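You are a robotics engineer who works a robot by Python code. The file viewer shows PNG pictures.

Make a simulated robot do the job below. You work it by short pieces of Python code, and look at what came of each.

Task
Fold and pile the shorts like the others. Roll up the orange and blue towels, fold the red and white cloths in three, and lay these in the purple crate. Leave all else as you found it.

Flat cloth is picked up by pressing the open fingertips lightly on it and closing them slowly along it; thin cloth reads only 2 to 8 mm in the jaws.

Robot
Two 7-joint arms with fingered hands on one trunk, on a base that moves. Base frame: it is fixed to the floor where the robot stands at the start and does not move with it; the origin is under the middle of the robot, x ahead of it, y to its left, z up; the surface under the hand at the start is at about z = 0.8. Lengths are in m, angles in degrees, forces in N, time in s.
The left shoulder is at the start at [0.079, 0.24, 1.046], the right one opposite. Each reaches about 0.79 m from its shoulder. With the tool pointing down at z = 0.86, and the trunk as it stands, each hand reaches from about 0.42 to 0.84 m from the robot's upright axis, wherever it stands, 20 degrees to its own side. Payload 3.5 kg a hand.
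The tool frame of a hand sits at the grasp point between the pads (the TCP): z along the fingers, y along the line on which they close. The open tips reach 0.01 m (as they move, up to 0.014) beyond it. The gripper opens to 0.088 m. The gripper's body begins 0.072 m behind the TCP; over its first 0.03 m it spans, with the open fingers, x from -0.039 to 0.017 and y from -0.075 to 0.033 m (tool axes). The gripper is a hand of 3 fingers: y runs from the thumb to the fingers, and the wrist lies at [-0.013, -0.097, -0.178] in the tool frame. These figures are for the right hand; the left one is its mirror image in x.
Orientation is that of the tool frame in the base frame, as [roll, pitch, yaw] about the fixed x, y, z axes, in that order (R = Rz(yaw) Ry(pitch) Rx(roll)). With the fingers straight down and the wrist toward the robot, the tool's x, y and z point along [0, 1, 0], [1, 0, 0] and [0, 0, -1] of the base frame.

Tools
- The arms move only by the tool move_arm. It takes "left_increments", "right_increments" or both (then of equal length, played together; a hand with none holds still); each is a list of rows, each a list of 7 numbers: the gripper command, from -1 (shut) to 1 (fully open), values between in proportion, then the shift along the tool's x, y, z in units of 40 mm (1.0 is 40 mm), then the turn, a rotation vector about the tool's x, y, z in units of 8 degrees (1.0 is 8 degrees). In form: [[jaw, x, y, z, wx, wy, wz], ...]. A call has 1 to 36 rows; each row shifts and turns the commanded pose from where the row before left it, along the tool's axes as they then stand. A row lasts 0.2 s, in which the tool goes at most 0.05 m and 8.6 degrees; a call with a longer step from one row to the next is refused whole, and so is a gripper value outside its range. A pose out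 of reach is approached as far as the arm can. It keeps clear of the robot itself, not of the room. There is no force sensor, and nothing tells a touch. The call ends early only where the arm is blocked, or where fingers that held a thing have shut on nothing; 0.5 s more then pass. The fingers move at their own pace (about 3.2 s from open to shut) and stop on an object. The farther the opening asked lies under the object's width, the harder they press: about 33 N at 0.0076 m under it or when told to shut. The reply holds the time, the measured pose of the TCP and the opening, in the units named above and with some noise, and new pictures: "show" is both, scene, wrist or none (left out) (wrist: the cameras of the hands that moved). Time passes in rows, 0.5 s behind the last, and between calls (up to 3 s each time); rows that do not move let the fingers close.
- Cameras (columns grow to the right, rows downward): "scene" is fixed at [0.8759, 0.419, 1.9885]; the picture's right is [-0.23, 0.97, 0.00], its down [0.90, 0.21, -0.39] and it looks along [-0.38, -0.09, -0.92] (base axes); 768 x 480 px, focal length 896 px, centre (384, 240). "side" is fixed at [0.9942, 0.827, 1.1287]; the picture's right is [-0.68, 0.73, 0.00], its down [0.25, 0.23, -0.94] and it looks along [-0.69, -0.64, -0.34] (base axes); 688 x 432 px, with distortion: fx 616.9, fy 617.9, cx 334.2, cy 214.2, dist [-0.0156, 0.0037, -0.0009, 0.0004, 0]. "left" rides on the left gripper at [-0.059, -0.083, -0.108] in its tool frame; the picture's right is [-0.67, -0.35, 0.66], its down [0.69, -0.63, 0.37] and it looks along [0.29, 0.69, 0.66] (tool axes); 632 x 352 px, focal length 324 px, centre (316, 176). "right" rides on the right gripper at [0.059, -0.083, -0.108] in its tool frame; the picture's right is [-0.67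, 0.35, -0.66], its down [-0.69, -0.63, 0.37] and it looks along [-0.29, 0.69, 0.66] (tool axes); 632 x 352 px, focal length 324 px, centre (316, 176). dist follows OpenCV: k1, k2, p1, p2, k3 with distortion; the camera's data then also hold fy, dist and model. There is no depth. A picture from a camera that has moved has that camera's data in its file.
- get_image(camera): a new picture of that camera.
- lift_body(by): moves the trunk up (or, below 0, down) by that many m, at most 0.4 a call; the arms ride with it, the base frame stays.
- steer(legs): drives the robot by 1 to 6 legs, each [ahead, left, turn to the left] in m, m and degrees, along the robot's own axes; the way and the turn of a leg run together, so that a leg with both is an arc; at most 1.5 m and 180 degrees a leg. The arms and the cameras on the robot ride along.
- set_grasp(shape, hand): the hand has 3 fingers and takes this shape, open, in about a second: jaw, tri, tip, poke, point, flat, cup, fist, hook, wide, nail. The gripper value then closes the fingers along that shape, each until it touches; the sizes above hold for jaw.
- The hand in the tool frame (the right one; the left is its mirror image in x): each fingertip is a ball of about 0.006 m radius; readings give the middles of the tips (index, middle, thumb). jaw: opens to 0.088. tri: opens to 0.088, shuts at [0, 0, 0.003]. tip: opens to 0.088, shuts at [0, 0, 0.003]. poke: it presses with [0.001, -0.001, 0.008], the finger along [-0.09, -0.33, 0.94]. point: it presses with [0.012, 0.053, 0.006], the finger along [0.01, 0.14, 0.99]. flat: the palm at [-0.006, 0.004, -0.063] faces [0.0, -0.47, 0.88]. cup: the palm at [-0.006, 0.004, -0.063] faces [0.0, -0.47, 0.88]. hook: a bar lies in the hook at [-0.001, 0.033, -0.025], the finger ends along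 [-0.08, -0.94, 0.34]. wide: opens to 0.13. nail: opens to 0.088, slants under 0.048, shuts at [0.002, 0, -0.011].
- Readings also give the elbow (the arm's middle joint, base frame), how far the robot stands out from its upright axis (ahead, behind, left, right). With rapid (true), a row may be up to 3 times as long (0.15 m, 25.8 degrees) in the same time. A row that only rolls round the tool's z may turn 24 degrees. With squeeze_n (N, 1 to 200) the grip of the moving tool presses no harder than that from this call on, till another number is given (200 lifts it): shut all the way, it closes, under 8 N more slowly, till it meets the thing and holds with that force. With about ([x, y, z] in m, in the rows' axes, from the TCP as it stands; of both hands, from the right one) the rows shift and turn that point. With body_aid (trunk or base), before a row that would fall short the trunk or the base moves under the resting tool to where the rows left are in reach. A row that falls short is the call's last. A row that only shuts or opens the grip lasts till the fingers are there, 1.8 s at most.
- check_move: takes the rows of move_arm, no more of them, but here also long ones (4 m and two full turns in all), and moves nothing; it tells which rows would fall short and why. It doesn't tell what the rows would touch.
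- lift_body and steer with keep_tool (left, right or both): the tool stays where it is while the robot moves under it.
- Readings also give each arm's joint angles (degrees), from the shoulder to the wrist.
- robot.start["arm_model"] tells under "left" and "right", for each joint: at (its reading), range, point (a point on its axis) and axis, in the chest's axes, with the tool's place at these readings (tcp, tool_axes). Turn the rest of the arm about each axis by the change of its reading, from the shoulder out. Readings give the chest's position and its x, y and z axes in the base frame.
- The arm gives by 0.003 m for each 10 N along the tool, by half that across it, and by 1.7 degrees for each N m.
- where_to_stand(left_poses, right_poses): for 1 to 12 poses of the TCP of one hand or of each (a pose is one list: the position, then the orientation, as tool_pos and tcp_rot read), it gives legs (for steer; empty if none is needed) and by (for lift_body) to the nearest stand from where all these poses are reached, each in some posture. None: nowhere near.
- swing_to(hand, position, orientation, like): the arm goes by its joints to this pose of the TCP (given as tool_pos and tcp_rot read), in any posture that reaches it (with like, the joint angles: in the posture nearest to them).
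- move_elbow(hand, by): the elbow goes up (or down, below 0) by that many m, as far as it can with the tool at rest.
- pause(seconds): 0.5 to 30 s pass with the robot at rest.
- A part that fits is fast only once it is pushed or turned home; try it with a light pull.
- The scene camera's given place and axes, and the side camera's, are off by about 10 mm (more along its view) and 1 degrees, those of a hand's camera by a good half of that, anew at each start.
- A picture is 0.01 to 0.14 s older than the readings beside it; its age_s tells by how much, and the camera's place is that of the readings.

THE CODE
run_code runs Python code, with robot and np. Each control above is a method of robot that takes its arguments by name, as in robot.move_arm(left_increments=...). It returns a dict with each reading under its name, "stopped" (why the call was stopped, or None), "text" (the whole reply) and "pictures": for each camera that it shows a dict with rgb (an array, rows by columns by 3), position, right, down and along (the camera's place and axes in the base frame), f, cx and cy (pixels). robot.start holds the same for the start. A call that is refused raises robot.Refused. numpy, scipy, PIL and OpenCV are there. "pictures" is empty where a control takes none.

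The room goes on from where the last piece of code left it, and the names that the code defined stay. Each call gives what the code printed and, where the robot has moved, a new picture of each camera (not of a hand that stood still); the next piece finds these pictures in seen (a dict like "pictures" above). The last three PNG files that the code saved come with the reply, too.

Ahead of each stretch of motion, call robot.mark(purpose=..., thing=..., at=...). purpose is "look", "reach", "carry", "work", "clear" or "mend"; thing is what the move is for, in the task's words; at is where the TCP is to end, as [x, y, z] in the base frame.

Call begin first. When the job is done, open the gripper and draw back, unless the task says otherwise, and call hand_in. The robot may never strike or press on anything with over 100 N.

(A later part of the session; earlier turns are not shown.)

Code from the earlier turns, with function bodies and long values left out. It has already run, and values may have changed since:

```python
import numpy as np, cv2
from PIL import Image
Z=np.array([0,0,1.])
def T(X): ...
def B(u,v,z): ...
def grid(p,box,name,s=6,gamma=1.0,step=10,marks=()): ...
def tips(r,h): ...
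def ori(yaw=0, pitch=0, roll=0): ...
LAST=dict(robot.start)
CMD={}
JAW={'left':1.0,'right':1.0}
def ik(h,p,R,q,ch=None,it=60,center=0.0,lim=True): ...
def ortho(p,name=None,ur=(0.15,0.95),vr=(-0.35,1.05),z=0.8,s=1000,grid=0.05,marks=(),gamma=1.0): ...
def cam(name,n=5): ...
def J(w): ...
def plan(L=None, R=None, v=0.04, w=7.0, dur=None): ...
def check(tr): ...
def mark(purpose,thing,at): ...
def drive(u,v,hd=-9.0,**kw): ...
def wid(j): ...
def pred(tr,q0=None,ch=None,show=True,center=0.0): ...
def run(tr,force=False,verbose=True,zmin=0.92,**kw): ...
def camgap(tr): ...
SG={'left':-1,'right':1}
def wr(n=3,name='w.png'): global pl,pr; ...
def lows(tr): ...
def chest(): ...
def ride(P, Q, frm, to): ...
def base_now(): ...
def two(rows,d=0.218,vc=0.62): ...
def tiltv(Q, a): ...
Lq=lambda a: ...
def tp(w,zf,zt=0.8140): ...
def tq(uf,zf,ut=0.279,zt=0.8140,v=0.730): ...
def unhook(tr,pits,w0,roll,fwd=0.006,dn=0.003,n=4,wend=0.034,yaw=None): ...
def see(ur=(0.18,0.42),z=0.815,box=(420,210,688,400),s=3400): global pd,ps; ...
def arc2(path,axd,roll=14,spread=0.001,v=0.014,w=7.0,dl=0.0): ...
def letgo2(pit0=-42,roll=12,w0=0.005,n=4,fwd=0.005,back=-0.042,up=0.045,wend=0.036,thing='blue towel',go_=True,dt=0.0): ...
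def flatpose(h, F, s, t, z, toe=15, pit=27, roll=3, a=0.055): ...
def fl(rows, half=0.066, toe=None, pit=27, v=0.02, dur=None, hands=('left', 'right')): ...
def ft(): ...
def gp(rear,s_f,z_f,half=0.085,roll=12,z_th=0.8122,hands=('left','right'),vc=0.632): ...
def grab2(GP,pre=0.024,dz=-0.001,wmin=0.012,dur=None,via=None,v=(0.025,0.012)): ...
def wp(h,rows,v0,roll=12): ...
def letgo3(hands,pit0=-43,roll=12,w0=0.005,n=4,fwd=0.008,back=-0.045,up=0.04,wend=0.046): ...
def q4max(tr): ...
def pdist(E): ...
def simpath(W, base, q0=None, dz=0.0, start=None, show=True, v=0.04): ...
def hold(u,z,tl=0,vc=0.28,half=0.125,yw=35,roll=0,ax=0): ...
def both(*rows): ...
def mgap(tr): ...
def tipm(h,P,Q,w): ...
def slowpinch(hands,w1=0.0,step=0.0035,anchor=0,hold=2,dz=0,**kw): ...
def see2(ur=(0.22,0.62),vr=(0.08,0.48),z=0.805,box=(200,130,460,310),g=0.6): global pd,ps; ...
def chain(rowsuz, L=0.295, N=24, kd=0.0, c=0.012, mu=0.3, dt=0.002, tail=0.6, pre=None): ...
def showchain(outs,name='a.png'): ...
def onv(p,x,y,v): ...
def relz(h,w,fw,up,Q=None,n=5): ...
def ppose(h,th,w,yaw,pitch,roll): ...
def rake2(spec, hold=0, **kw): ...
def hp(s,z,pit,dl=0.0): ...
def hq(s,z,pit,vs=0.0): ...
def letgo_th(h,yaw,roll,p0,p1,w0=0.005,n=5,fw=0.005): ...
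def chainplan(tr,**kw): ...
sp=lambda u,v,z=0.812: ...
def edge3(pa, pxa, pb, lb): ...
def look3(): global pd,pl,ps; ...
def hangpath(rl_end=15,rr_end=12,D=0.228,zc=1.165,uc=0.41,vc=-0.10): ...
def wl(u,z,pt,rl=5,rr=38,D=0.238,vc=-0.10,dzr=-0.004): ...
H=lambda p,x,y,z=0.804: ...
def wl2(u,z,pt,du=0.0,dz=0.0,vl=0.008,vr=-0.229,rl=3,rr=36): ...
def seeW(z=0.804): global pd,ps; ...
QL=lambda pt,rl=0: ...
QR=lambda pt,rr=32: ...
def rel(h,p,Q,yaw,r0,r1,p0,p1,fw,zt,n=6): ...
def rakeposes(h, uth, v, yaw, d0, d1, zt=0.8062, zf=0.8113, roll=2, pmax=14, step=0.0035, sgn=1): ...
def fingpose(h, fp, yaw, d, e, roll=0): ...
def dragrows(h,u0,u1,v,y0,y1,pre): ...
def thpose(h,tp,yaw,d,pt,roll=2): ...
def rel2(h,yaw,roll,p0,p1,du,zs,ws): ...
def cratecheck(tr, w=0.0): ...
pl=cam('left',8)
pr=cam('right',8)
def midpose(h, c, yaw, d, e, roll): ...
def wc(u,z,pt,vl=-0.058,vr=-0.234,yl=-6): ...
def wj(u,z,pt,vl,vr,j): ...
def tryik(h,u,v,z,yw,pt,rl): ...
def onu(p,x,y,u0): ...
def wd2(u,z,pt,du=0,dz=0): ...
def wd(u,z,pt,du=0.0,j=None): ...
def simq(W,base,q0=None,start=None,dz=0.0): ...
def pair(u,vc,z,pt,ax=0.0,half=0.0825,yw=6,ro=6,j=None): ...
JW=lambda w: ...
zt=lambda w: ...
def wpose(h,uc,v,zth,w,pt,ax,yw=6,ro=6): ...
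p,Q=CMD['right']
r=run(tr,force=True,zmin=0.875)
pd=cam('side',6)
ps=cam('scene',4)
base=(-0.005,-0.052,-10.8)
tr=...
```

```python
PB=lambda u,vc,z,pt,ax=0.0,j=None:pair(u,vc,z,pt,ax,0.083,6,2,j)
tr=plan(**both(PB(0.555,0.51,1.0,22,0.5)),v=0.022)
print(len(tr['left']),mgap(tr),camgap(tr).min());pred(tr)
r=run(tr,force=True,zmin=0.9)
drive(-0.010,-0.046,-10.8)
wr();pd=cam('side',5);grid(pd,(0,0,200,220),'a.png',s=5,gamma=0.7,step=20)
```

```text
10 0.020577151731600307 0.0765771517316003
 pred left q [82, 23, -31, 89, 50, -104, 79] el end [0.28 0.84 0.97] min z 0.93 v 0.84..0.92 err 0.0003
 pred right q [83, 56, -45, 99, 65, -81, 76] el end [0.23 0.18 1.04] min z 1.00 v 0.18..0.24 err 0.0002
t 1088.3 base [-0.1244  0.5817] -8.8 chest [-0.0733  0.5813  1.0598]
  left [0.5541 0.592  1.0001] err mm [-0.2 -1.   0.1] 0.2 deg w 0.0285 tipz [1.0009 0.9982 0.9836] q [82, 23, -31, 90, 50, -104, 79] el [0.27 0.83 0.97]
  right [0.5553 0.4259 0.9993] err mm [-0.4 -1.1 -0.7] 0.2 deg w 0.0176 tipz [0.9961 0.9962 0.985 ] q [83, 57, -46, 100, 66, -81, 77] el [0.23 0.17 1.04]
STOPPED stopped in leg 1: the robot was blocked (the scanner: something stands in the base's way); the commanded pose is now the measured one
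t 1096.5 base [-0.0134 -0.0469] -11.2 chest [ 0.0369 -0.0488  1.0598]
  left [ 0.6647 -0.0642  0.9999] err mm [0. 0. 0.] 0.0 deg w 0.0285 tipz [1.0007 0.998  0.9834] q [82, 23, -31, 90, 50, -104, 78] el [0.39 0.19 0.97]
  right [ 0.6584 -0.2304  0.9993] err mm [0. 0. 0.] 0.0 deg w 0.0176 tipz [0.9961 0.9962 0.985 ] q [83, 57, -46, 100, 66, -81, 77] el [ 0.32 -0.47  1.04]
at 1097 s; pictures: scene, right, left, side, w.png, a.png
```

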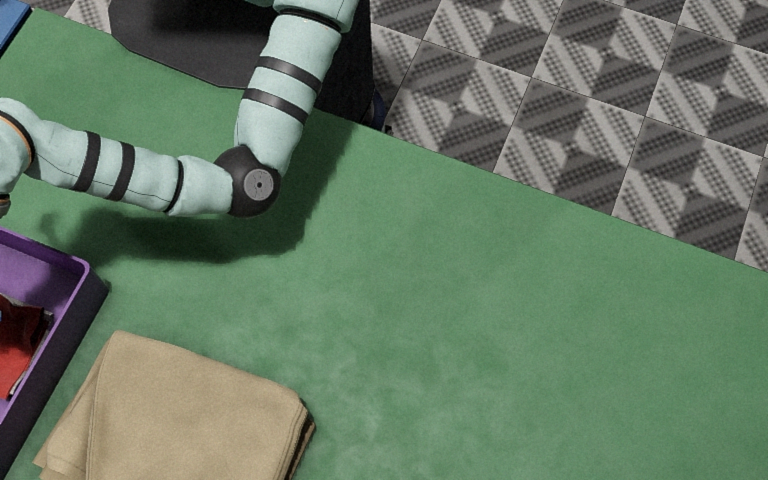

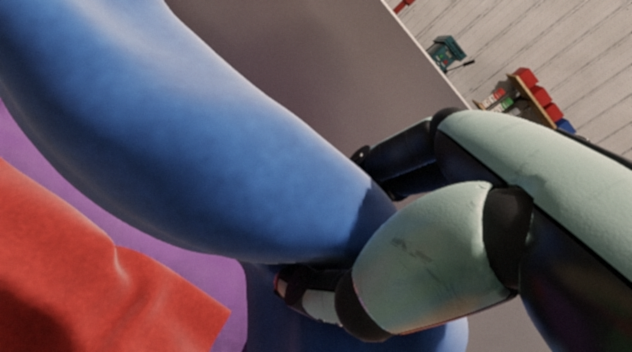

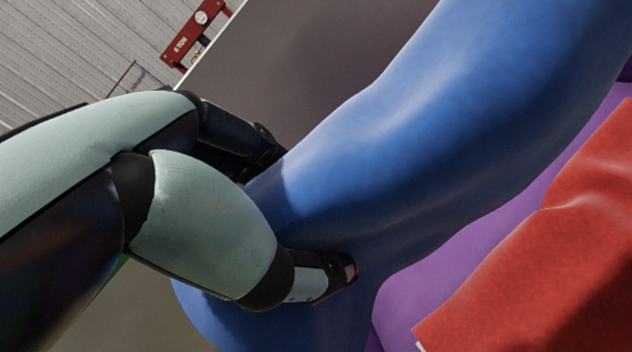

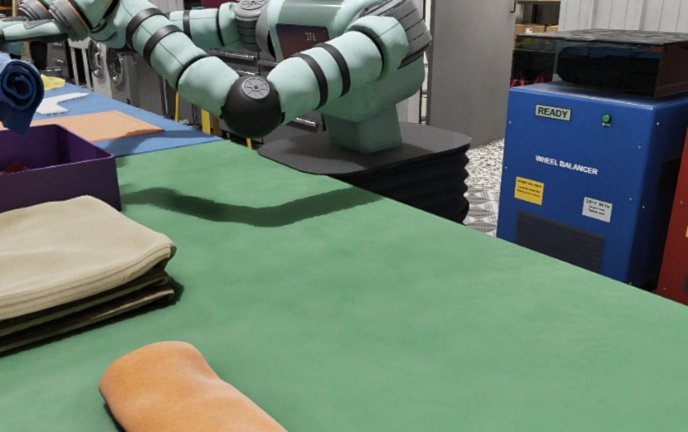

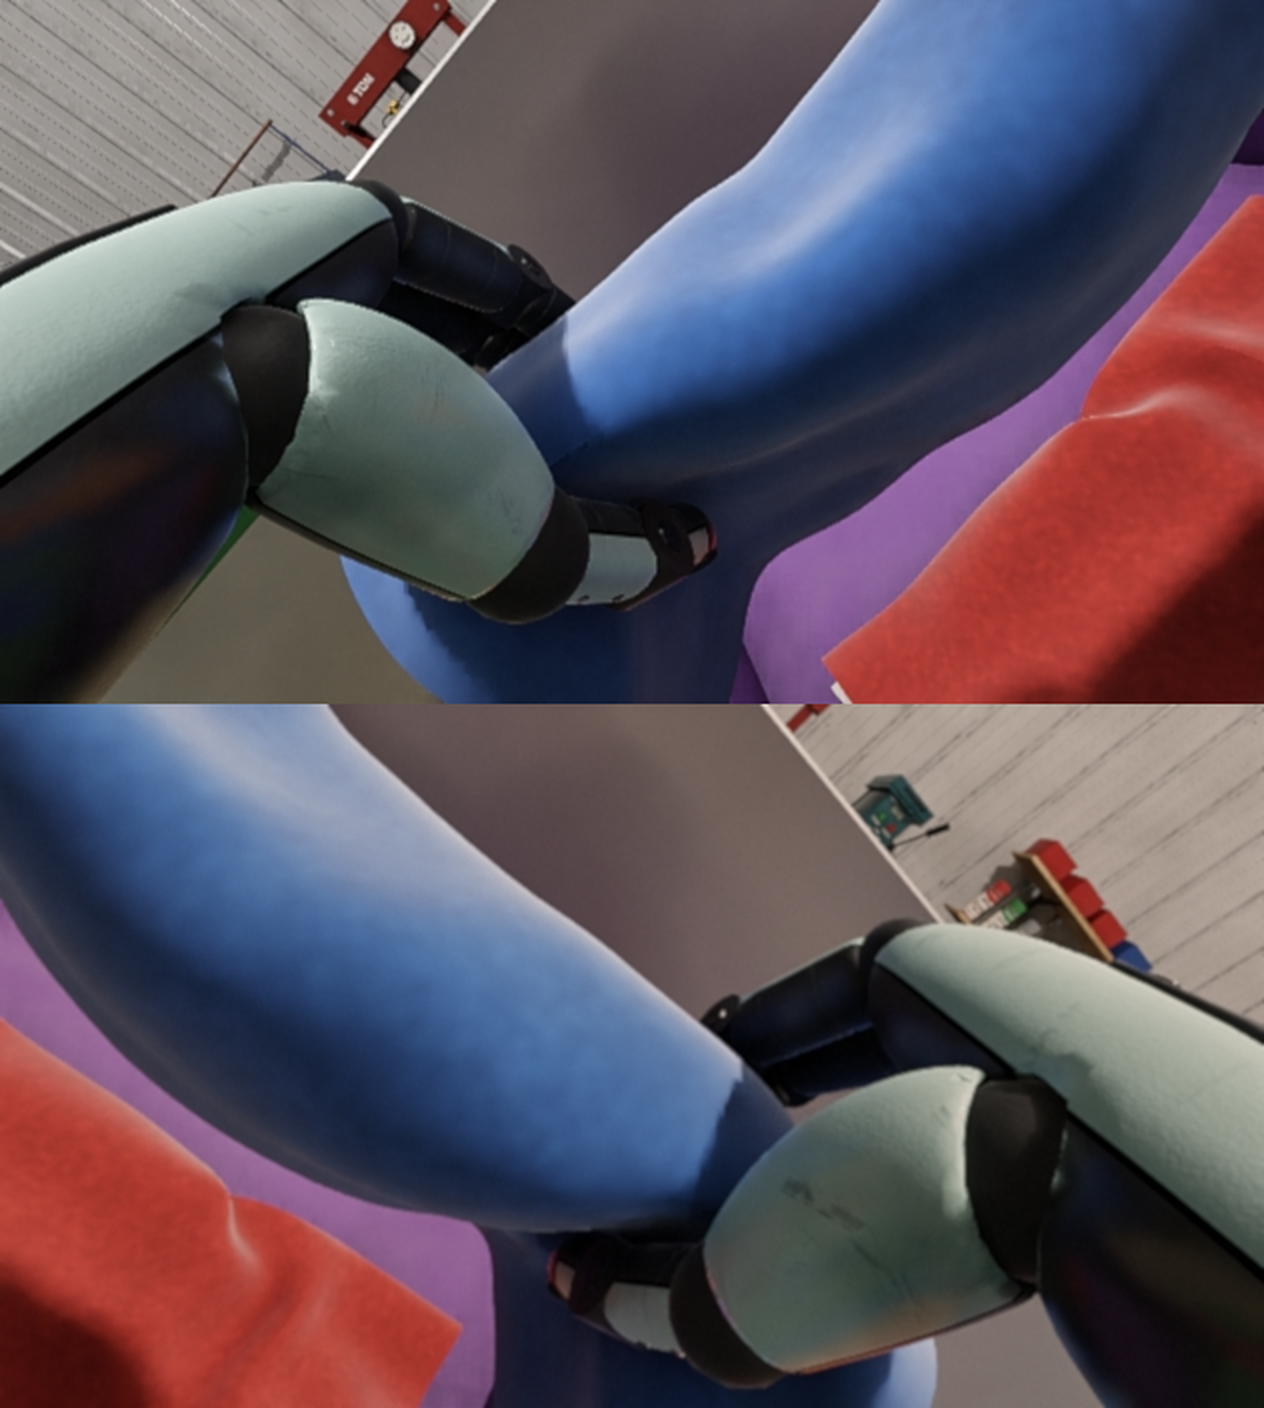

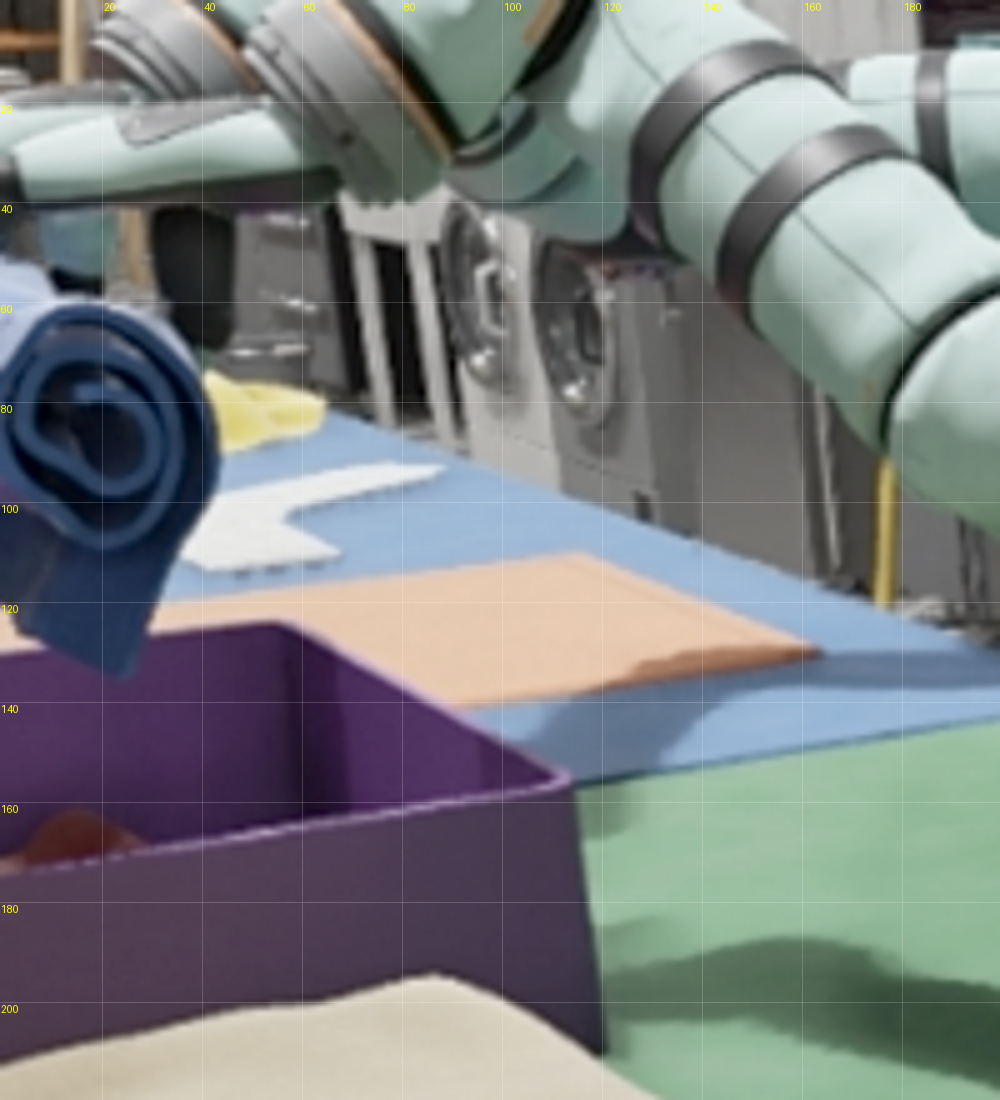

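```python
print(JAW,[wid(JAW[h])*0.13/0.088 for h in JAW])
print(onv(pd,24,136,-0.012),onv(pd,20,109,-0.012),onv(pd,43,92,-0.012),onv(pd,15,60,-0.012))
def qlog(tr):
    for h,x in tr.items():
        q=np.array(LAST[h+'_joint angles'],float);o=[];E=[]
        for p,Q,j in x: q,e,el,_=ik(h,p,Q,q,chest(),it=25);o.append(int(q[3]));E.append(e)
        print(h,'q4',o,'err %.4f'%max(E))
import copy
def cc(tr): return cratecheck({h:[(p,Q,J((j+1)/2*0.13)) for p,Q,j in x] for h,x in tr.items()})
PC=lambda u,z,pt,j=None,du=0.0:pair(u,-0.147,z,pt,du,0.083,6,2,j)
tr=plan(**both(PC(0.76,0.975,30),PC(0.818,0.925,37),PC(0.832,0.888,38),PC(0.820,0.862,33),PC(0.806,0.839,27),PC(0.806,0.826,24)),v=[0.022,0.018,0.012,0.009,0.008,0.006])
print(len(tr['left']),mgap(tr),camgap(tr).min(),cc(tr),lows(tr));pred(tr);qlog(tr);print(check(tr))
```

```text
{'left': -0.3538461538461538, 'right': -0.5384615384615385} [0.042, 0.029999999999999995]
[ 0.668  -0.012   0.9341] [ 0.6668 -0.012   0.9736] [ 0.6319 -0.012   0.9942] [ 0.6619 -0.012   1.0423]
23 0.021118467996663445 0.07711846799666344 {'left': (np.float64(0.0177), ('left', 22, 12)), 'right': (np.float64(0.0149), ('right', 22, 12))} {'left': np.float64(0.8144), 'right': np.float64(0.8144)}
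 pred left q [93, 5, -44, 13, 27, -32, 54] el end [0.39 0.08 1.  ] min z 0.97 v 0.08..0.19 err 0.0003
 pred right q [85, 28, -57, 37, 53, -30, 39] el end [ 0.37 -0.34  0.99] min z 0.98 v -0.47..-0.34 err 0.0003
left q4 [88, 85, 81, 76, 70, 65, 60, 54, 48, 42, 37, 31, 25, 22, 22, 24, 26, 27, 29, 28, 24, 19, 13] err 0.0003
right q4 [97, 94, 89, 84, 78, 72, 68, 62, 56, 51, 47, 43, 39, 38, 38, 39, 40, 41, 42, 42, 40, 37, 36] err 0.0003
every row is in reach
at 1097 s; pictures: scene, side
```

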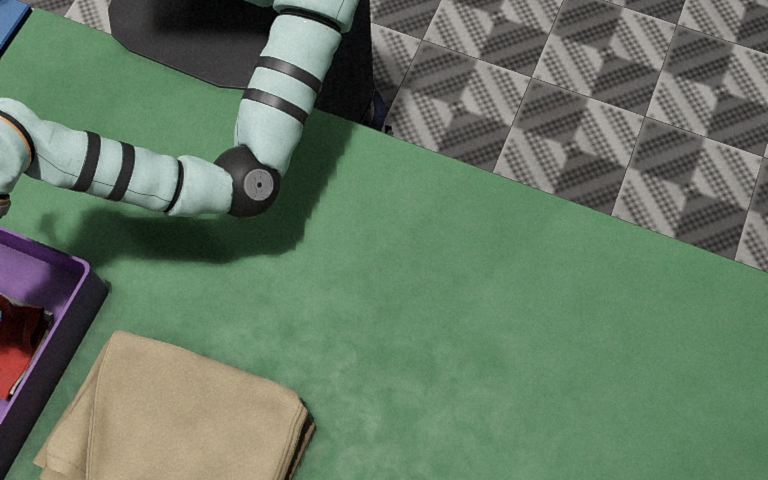

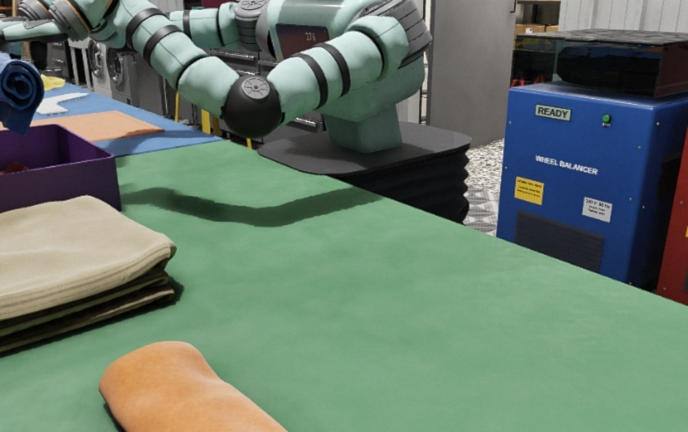

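```python
tr=plan(**both(PC(0.76,0.975,30),PC(0.818,0.925,37),PC(0.833,0.888,38),PC(0.821,0.863,34),PC(0.806,0.842,29),PC(0.803,0.829,26)),v=[0.022,0.018,0.012,0.008,0.007,0.006])
print(len(tr['left']),mgap(tr),camgap(tr).min(),cc(tr),lows(tr));qlog(tr)
r=run(tr,force=True,zmin=0.9)
wr();ps=cam('scene',5);grid(ps,(0,300,120,480),'a.png',s=6,gamma=0.6,step=20)
```

```text
24 0.021627642897512993 0.07762764289751299 {'left': (np.float64(0.0166), ('left', 23, 14)), 'right': (np.float64(0.0143), ('right', 23, 12))} {'left': np.float64(0.8172), 'right': np.float64(0.8172)}
left q4 [88, 85, 81, 76, 70, 65, 61, 55, 49, 43, 37, 31, 25, 20, 20, 22, 25, 27, 29, 31, 31, 30, 28, 27] err 0.0003
right q4 [97, 94, 89, 84, 78, 73, 68, 63, 57, 52, 48, 43, 39, 37, 37, 38, 40, 41, 42, 43, 44, 43, 42, 41] err 0.0002
t 1102.4 base [-0.0134 -0.0469] -11.2 chest [ 0.0374 -0.0489  1.0598]
  left [ 0.8052 -0.0646  0.8288] err mm [ 2.2 -0.6 -0.2] 0.3 deg w 0.0285 tipz [0.8312 0.8281 0.8111] q [88, 9, -42, 28, 19, -40, 62] el [0.39 0.11 0.98]
  right [ 0.8024 -0.2294  0.8287] err mm [-0.6  0.6 -0.3] 0.2 deg w 0.0173 tipz [0.8266 0.8267 0.8136] q [82, 31, -55, 44, 45, -32, 47] el [ 0.36 -0.35  0.98]
at 1102 s; pictures: scene, right, left, side, w.png, a.png
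```

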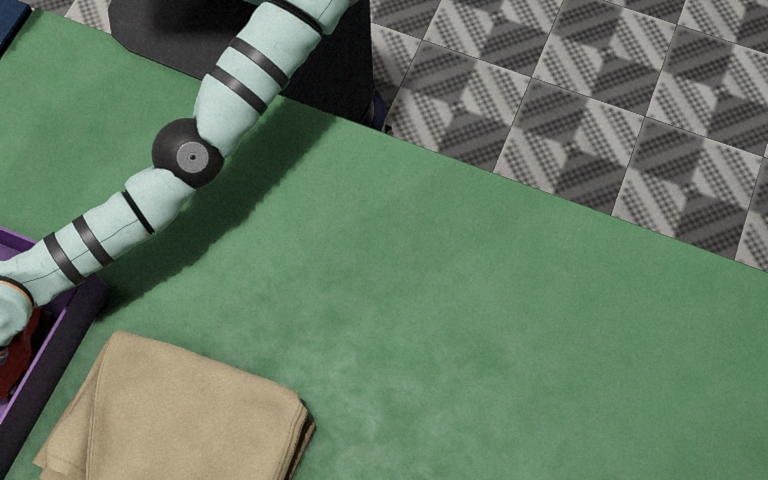

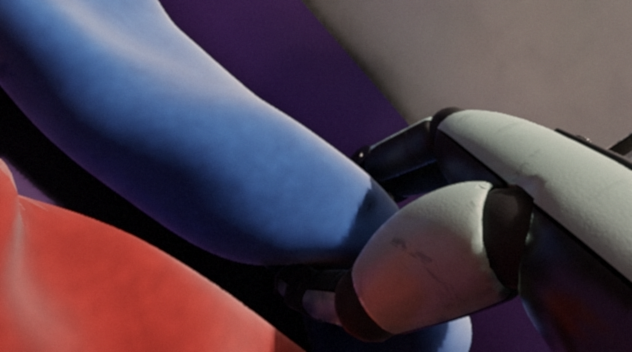

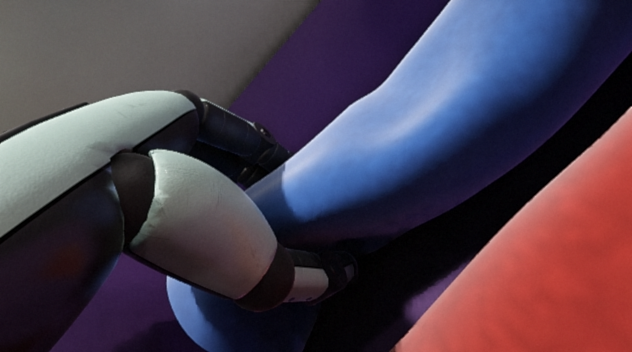

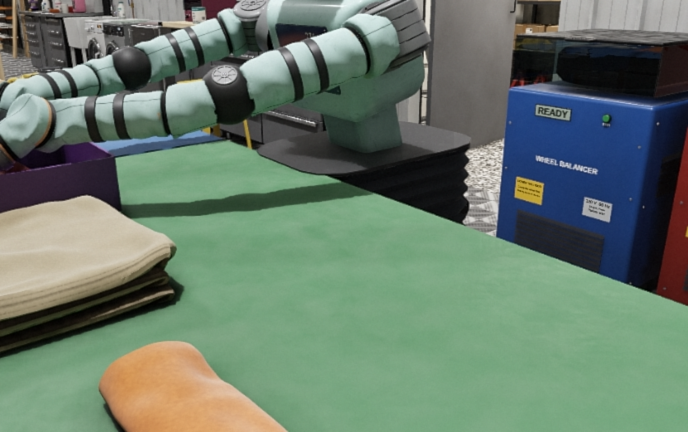

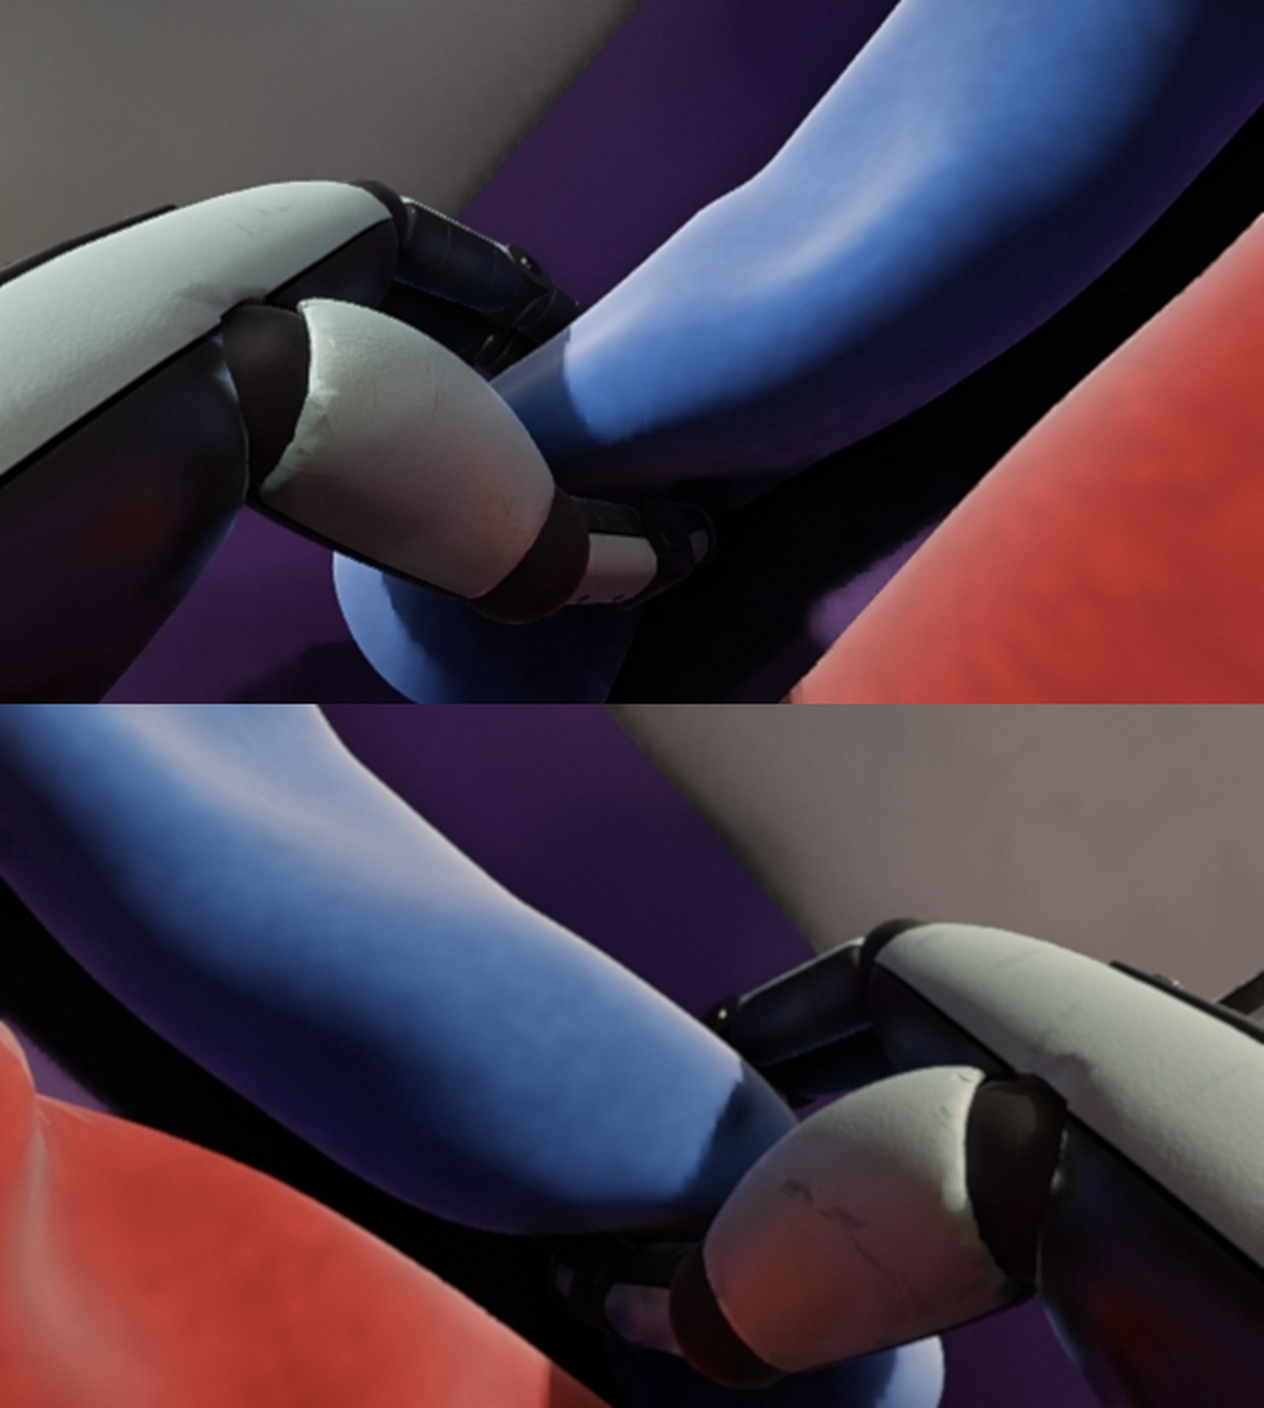

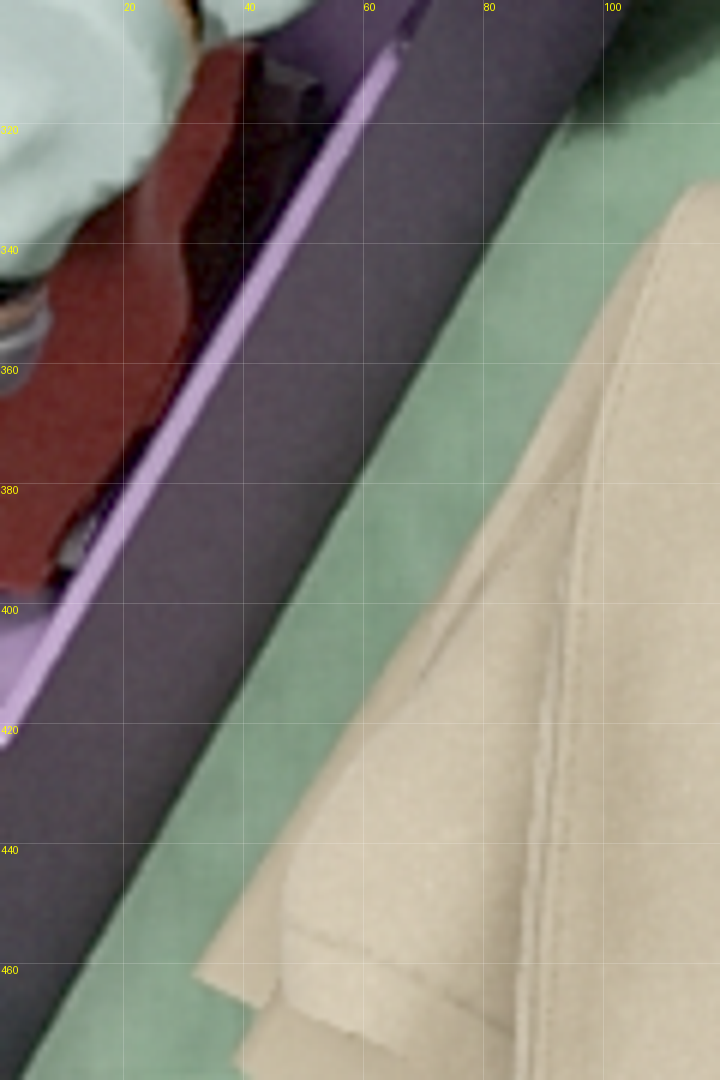

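```python
grid(pl,(150,100,632,352),'a.png',s=2.6,gamma=0.4,step=50);grid(pr,(0,100,482,352),'b.png',s=2.6,gamma=0.4,step=50)
def tpose(h,tp,w,pt,ax=0,yw=6,ro=2):
    Q=ori(ax+SG[h]*yw,pt,SG[h]*ro);t=Q@np.array([0,-w/2-0.006,zt(w)]);return (B(*tp)-t,Q)
tr={}
for h in ('left','right'):
    t0=T(tips(LAST,h)[2]);w0=LAST[h+'_width'];print(h,t0,w0);x=[]
    for k in range(1,7):
        f=k/6;w=w0+(0.066-w0)*f
        x.append(tpose(h,(t0[0]+(0.792-t0[0])*f,t0[1],t0[2]+0.003*f),w,26+8*f)+(JW(0.068),))
    tr[h]=x;print(T(x[-1][0]))
tr=chainplan(tr,**both(PC(0.812,0.875,33,JW(0.085)),PC(0.785,0.925,24,JW(0.085)),pair(0.70,-0.1425,0.97,-2,0,0.1,6,6,JW(0.112))),v=[0.010,0.016,0.022])
print(len(tr['left']),mgap(tr),camgap(tr).min(),cc(tr),lows(tr));qlog(tr)
for k in range(0,len(tr['left']),2):
    p,Q,j=tr['left'][k];w=(j+1)/2*0.13;print(k,T(p).round(3),T(p+Q@np.array([0,w/2+0.006,0.002])).round(3),T(p+Q@np.array([0,-w/2-0.006,0.002])).round(3))
```

```text
left [ 0.7885 -0.064   0.8171] 0.0285
[ 0.8222 -0.0671  0.8448]
right [ 0.7902 -0.2311  0.8196] 0.0173
[ 0.8222 -0.228   0.8473]
20 0.01835905486042055 0.07435905486042056 {'left': (np.float64(0.0112), ('left', 5, 14)), 'right': (np.float64(0.0104), ('right', 5, 14))} {'left': np.float64(0.8196), 'right': np.float64(0.8199)}
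left q4 [23, 21, 20, 19, 17, 13, 17, 25, 31, 35, 39, 43, 46, 48, 51, 53, 55, 57, 57, 57] err 0.0003
right q4 [41, 41, 40, 39, 38, 37, 38, 40, 43, 46, 49, 52, 55, 57, 59, 60, 61, 62, 61, 61] err 0.0003
0 [ 0.808 -0.066  0.832] [ 0.844 -0.07   0.848] [ 0.774 -0.062  0.811]
2 [ 0.814 -0.066  0.837] [ 0.849 -0.07   0.855] [ 0.78  -0.063  0.815]
4 [ 0.819 -0.067  0.842] [ 0.854 -0.07   0.862] [ 0.787 -0.064  0.819]
6 [ 0.822 -0.067  0.847] [ 0.863 -0.071  0.873] [ 0.783 -0.063  0.819]
8 [ 0.816 -0.065  0.863] [ 0.858 -0.069  0.888] [ 0.777 -0.061  0.834]
10 [ 0.809 -0.064  0.883] [ 0.85  -0.068  0.907] [ 0.769 -0.06   0.856]
12 [ 0.794 -0.064  0.912] [ 0.838 -0.069  0.933] [ 0.752 -0.06   0.888]
14 [ 0.773 -0.062  0.935] [ 0.831 -0.069  0.954] [ 0.716 -0.057  0.912]
16 [ 0.736 -0.053  0.955] [ 0.797 -0.06   0.962] [ 0.675 -0.047  0.943]
18 [ 0.705 -0.044  0.968] [ 0.767 -0.051  0.966] [ 0.643 -0.038  0.966]
at 1102 s; pictures: a.png, b.png
```

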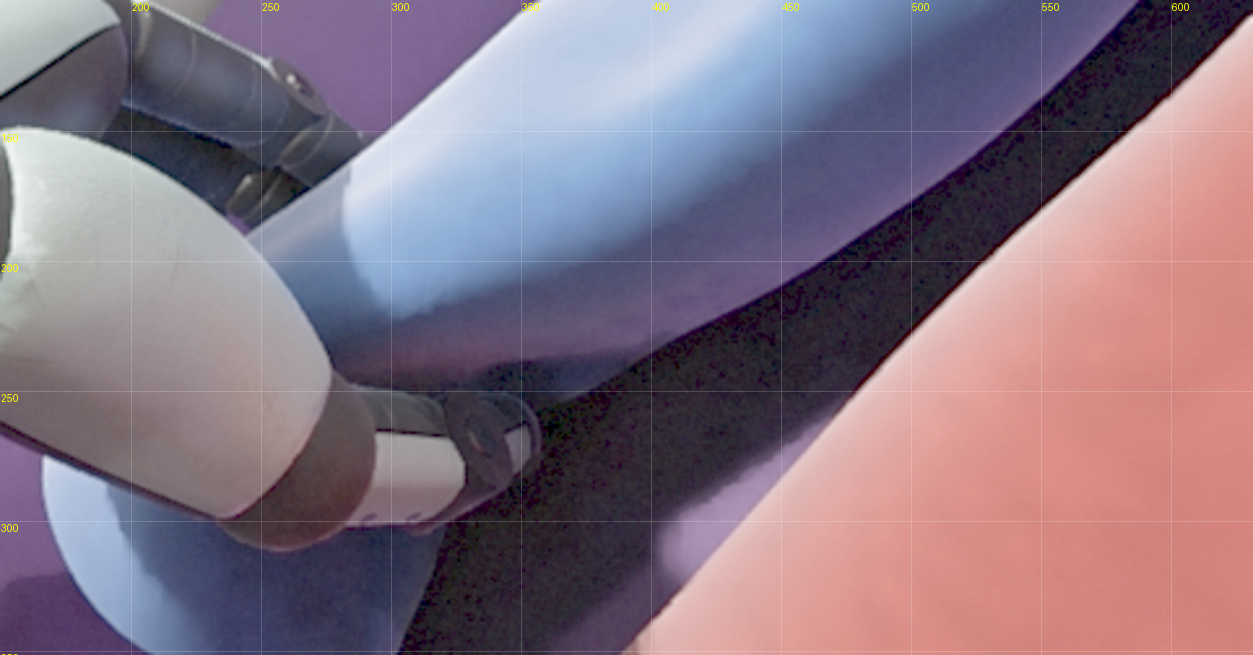

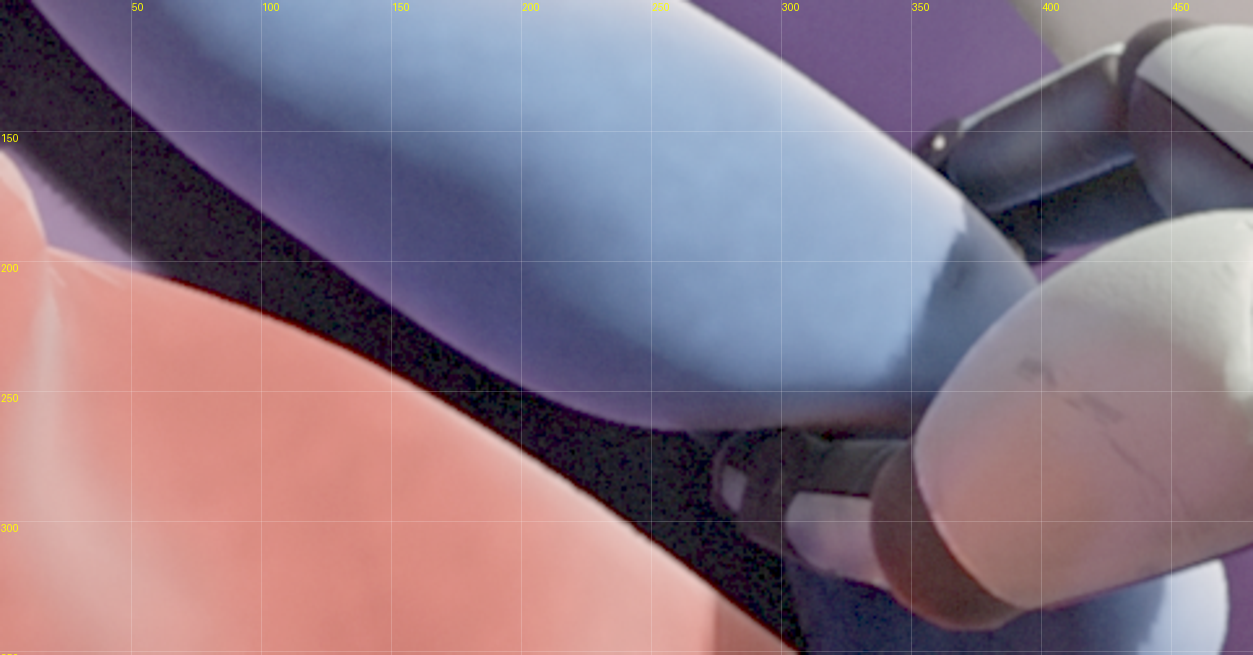

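```python
mark('clear','blue towel',(0.70,-0.1425,0.97))
r=run({h:x[:6] for h,x in tr.items()},force=True,zmin=0.9)
if min(r['left_width'],r['right_width'])>0.052:
    r=run({h:x[6:] for h,x in tr.items()},force=True,zmin=0.9)
wr()
a=ortho(pl,None,(0.60,0.92),(-0.32,0.02),0.83,2200,0.02,gamma=0.6);b=ortho(pr,None,(0.60,0.92),(-0.32,0.02),0.83,2200,0.02,gamma=0.6)
Image.fromarray(np.concatenate([np.array(a),np.array(b)],1)).save('a.png')
```

```text
t 1104.1 base [-0.0134 -0.0469] -11.2 chest [ 0.0376 -0.0485  1.0597]
  left [ 0.8245 -0.0672  0.8453] err mm [ 2.2 -0.1  0.5] 0.2 deg w 0.0707 tipz [0.8584 0.8587 0.8139] q [96, 3, -60, 7, 14, -21, 76] el [0.38 0.06 1.01]
  right [ 0.8221 -0.2281  0.8475] err mm [-0.1 -0.1  0.2] 0.1 deg w 0.0678 tipz [0.861  0.8612 0.8157] q [82, 29, -52, 40, 31, -23, 51] el [ 0.37 -0.34  0.98]
t 1108.1 base [-0.0134 -0.0469] -11.2 chest [ 0.0376 -0.0487  1.0591]
  left [ 0.6996 -0.0419  0.9699] err mm [-0.4  0.6 -0.1] 0.4 deg w 0.1117 tipz [0.9669 0.9652 0.9718] q [93, 22, -30, 59, 72, -105, 71] el [0.41 0.17 1.03]
  right [ 0.7002 -0.242   0.9707] err mm [0.2 0.5 0.7] 0.1 deg w 0.1123 tipz [0.9689 0.9656 0.9718] q [95, 45, -49, 63, 94, -88, 54] el [ 0.36 -0.4   1.07]
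at 1108 s; pictures: scene, right, left, side, w.png, a.png
```

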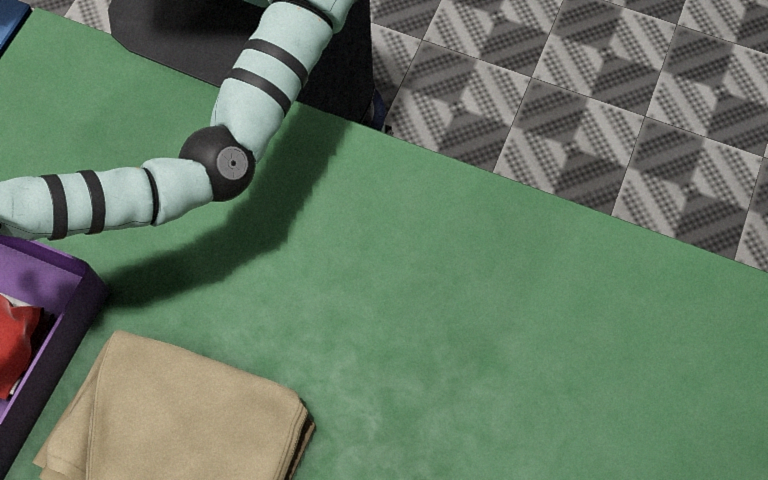

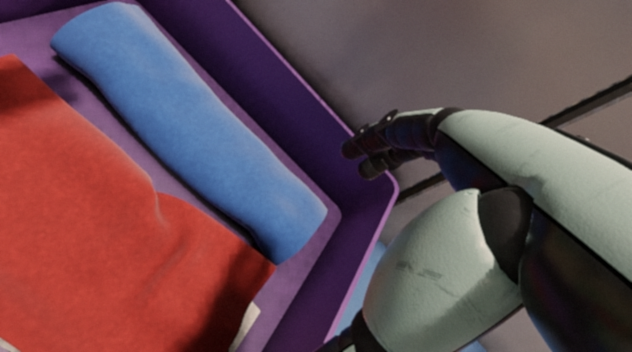

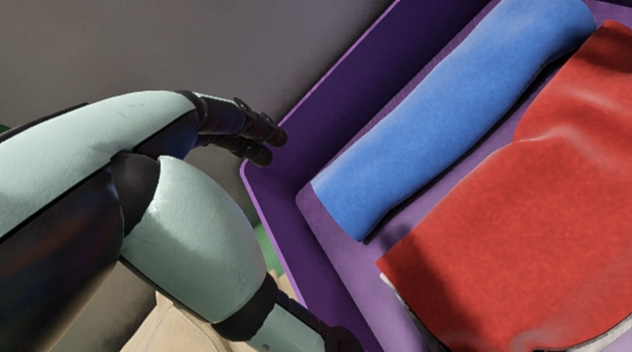

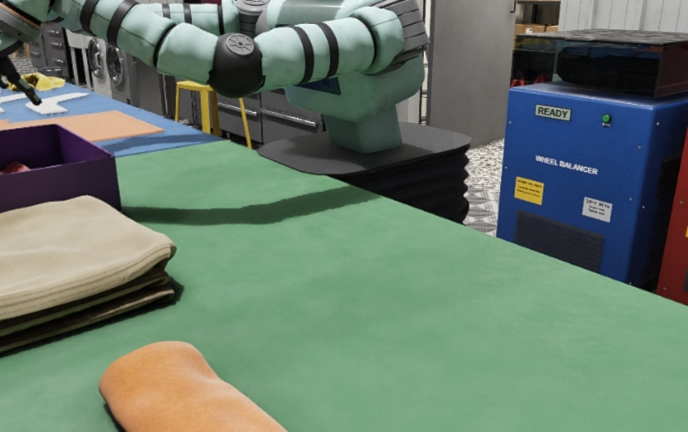

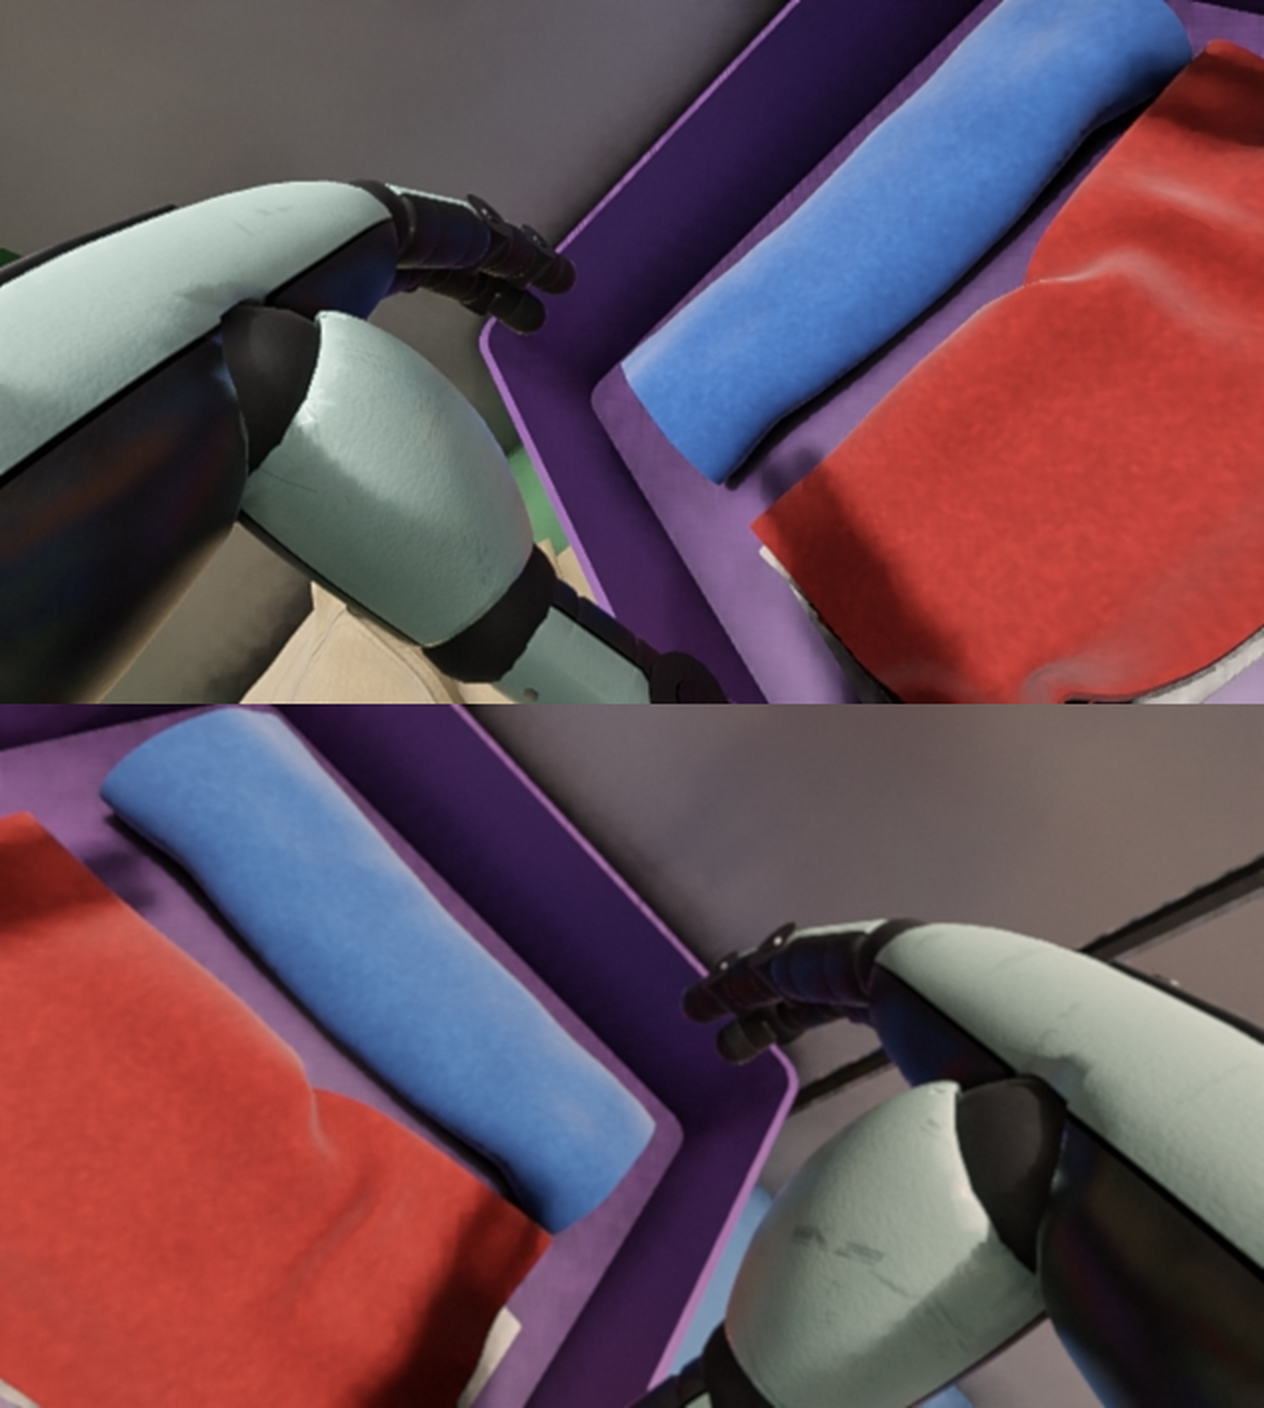

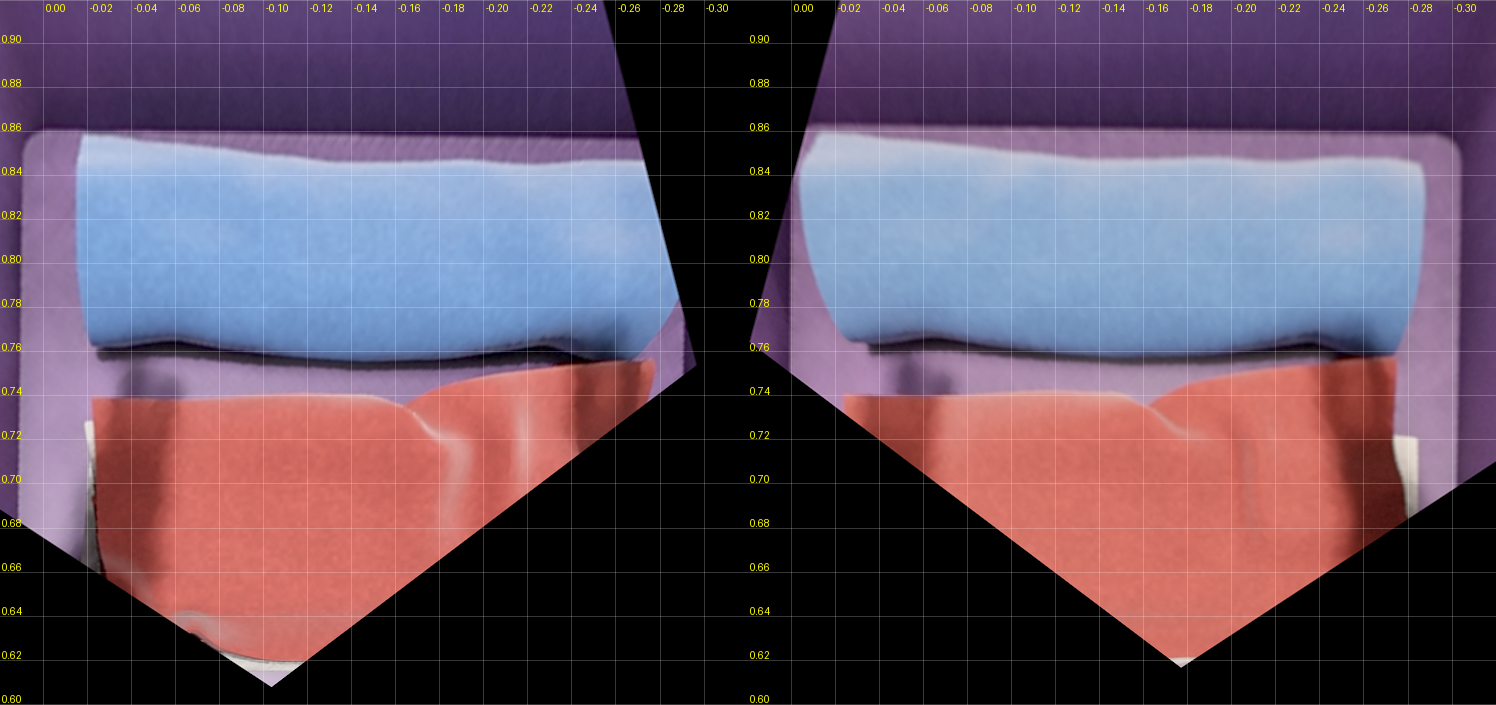

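```python
pd=cam('side',6);grid(pd,(0,140,80,190),'a.png',s=14,gamma=0.55,step=10)
for v in (-0.03,-0.06): print(onv(pd,15,162,v))
def fpose(h,fp,w,pt,yw=6,ro=2):
    Q=ori(SG[h]*yw,pt,SG[h]*ro);t=Q@np.array([-0.002*SG[h],w/2+0.006,zt(w)]);return (T(B(*fp)-t),Q,JW(w))
def FP(u,z,pt,w=0.128,vl=-0.085,vr=-0.228,du=0.004): return fpose('left',(u,vl,z),w,pt),fpose('right',(u+du,vr,z),w,pt)
tr=plan(**both(FP(0.748,0.865,-12),FP(0.757,0.831,-12),FP(0.772,0.823,-11),FP(0.800,0.824,-8)),v=[0.02,0.01,0.007,0.008])
print(len(tr['left']),mgap(tr),camgap(tr).min(),cc(tr));qlog(tr)
for k in range(0,len(tr['left'])):
    p,Q,j=tr['left'][k];w=(j+1)/2*0.13;print(k,T(p).round(3),T(p+Q@np.array([0,w/2+0.006,zt(w)])).round(3),T(p+Q@np.array([0,-w/2-0.006,zt(w)])).round(3))
```

```text
[ 0.6832 -0.03    0.8938]
[ 0.6777 -0.06    0.8866]
18 -0.005607184594898375 0.050392815405101626 {'left': (np.float64(0.0474), ('near', 7, 9)), 'right': (np.float64(0.0422), ('right', 17, 12))}
left q4 [57, 56, 54, 51, 49, 46, 45, 44, 43, 40, 38, 34, 29, 23, 11, 16, 2, 19] err 0.0117
right q4 [61, 61, 60, 60, 59, 58, 58, 57, 56, 54, 52, 50, 46, 43, 40, 35, 32, 30] err 0.0003
0 [ 0.699 -0.044  0.966] [ 0.769 -0.051  0.974] [ 0.63  -0.036  0.98 ]
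1 [ 0.696 -0.05   0.955] [ 0.766 -0.056  0.961] [ 0.627 -0.041  0.971]
2 [ 0.691 -0.057  0.94 ] [ 0.762 -0.063  0.944] [ 0.623 -0.049  0.958]
3 [ 0.687 -0.064  0.921] [ 0.757 -0.071  0.923] [ 0.619 -0.057  0.942]
4 [ 0.682 -0.072  0.902] [ 0.753 -0.079  0.901] [ 0.616 -0.064  0.925]
5 [ 0.679 -0.077  0.885] [ 0.749 -0.084  0.882] [ 0.613 -0.07   0.909]
6 [ 0.677 -0.08   0.871] [ 0.748 -0.087  0.867] [ 0.612 -0.073  0.896]
7 [ 0.678 -0.08   0.86 ] [ 0.748 -0.087  0.856] [ 0.612 -0.073  0.885]
8 [ 0.68  -0.08   0.849] [ 0.751 -0.087  0.845] [ 0.614 -0.073  0.874]
9 [ 0.684 -0.08   0.84 ] [ 0.754 -0.087  0.836] [ 0.618 -0.073  0.866]
10 [ 0.687 -0.08   0.834] [ 0.758 -0.087  0.83 ] [ 0.621 -0.073  0.859]
11 [ 0.692 -0.08   0.829] [ 0.763 -0.087  0.826] [ 0.626 -0.073  0.854]
12 [ 0.699 -0.08   0.826] [ 0.769 -0.087  0.824] [ 0.632 -0.073  0.851]
13 [ 0.705 -0.08   0.825] [ 0.776 -0.087  0.823] [ 0.639 -0.073  0.849]
14 [ 0.713 -0.08   0.824] [ 0.783 -0.087  0.823] [ 0.646 -0.073  0.847]
15 [ 0.721 -0.08   0.824] [ 0.791 -0.087  0.823] [ 0.654 -0.073  0.845]
16 [ 0.727 -0.08   0.823] [ 0.797 -0.087  0.824] [ 0.66  -0.072  0.844]
17 [ 0.729 -0.08   0.823] [ 0.8   -0.087  0.824] [ 0.662 -0.072  0.844]
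at 1108 s; pictures: a.png
```

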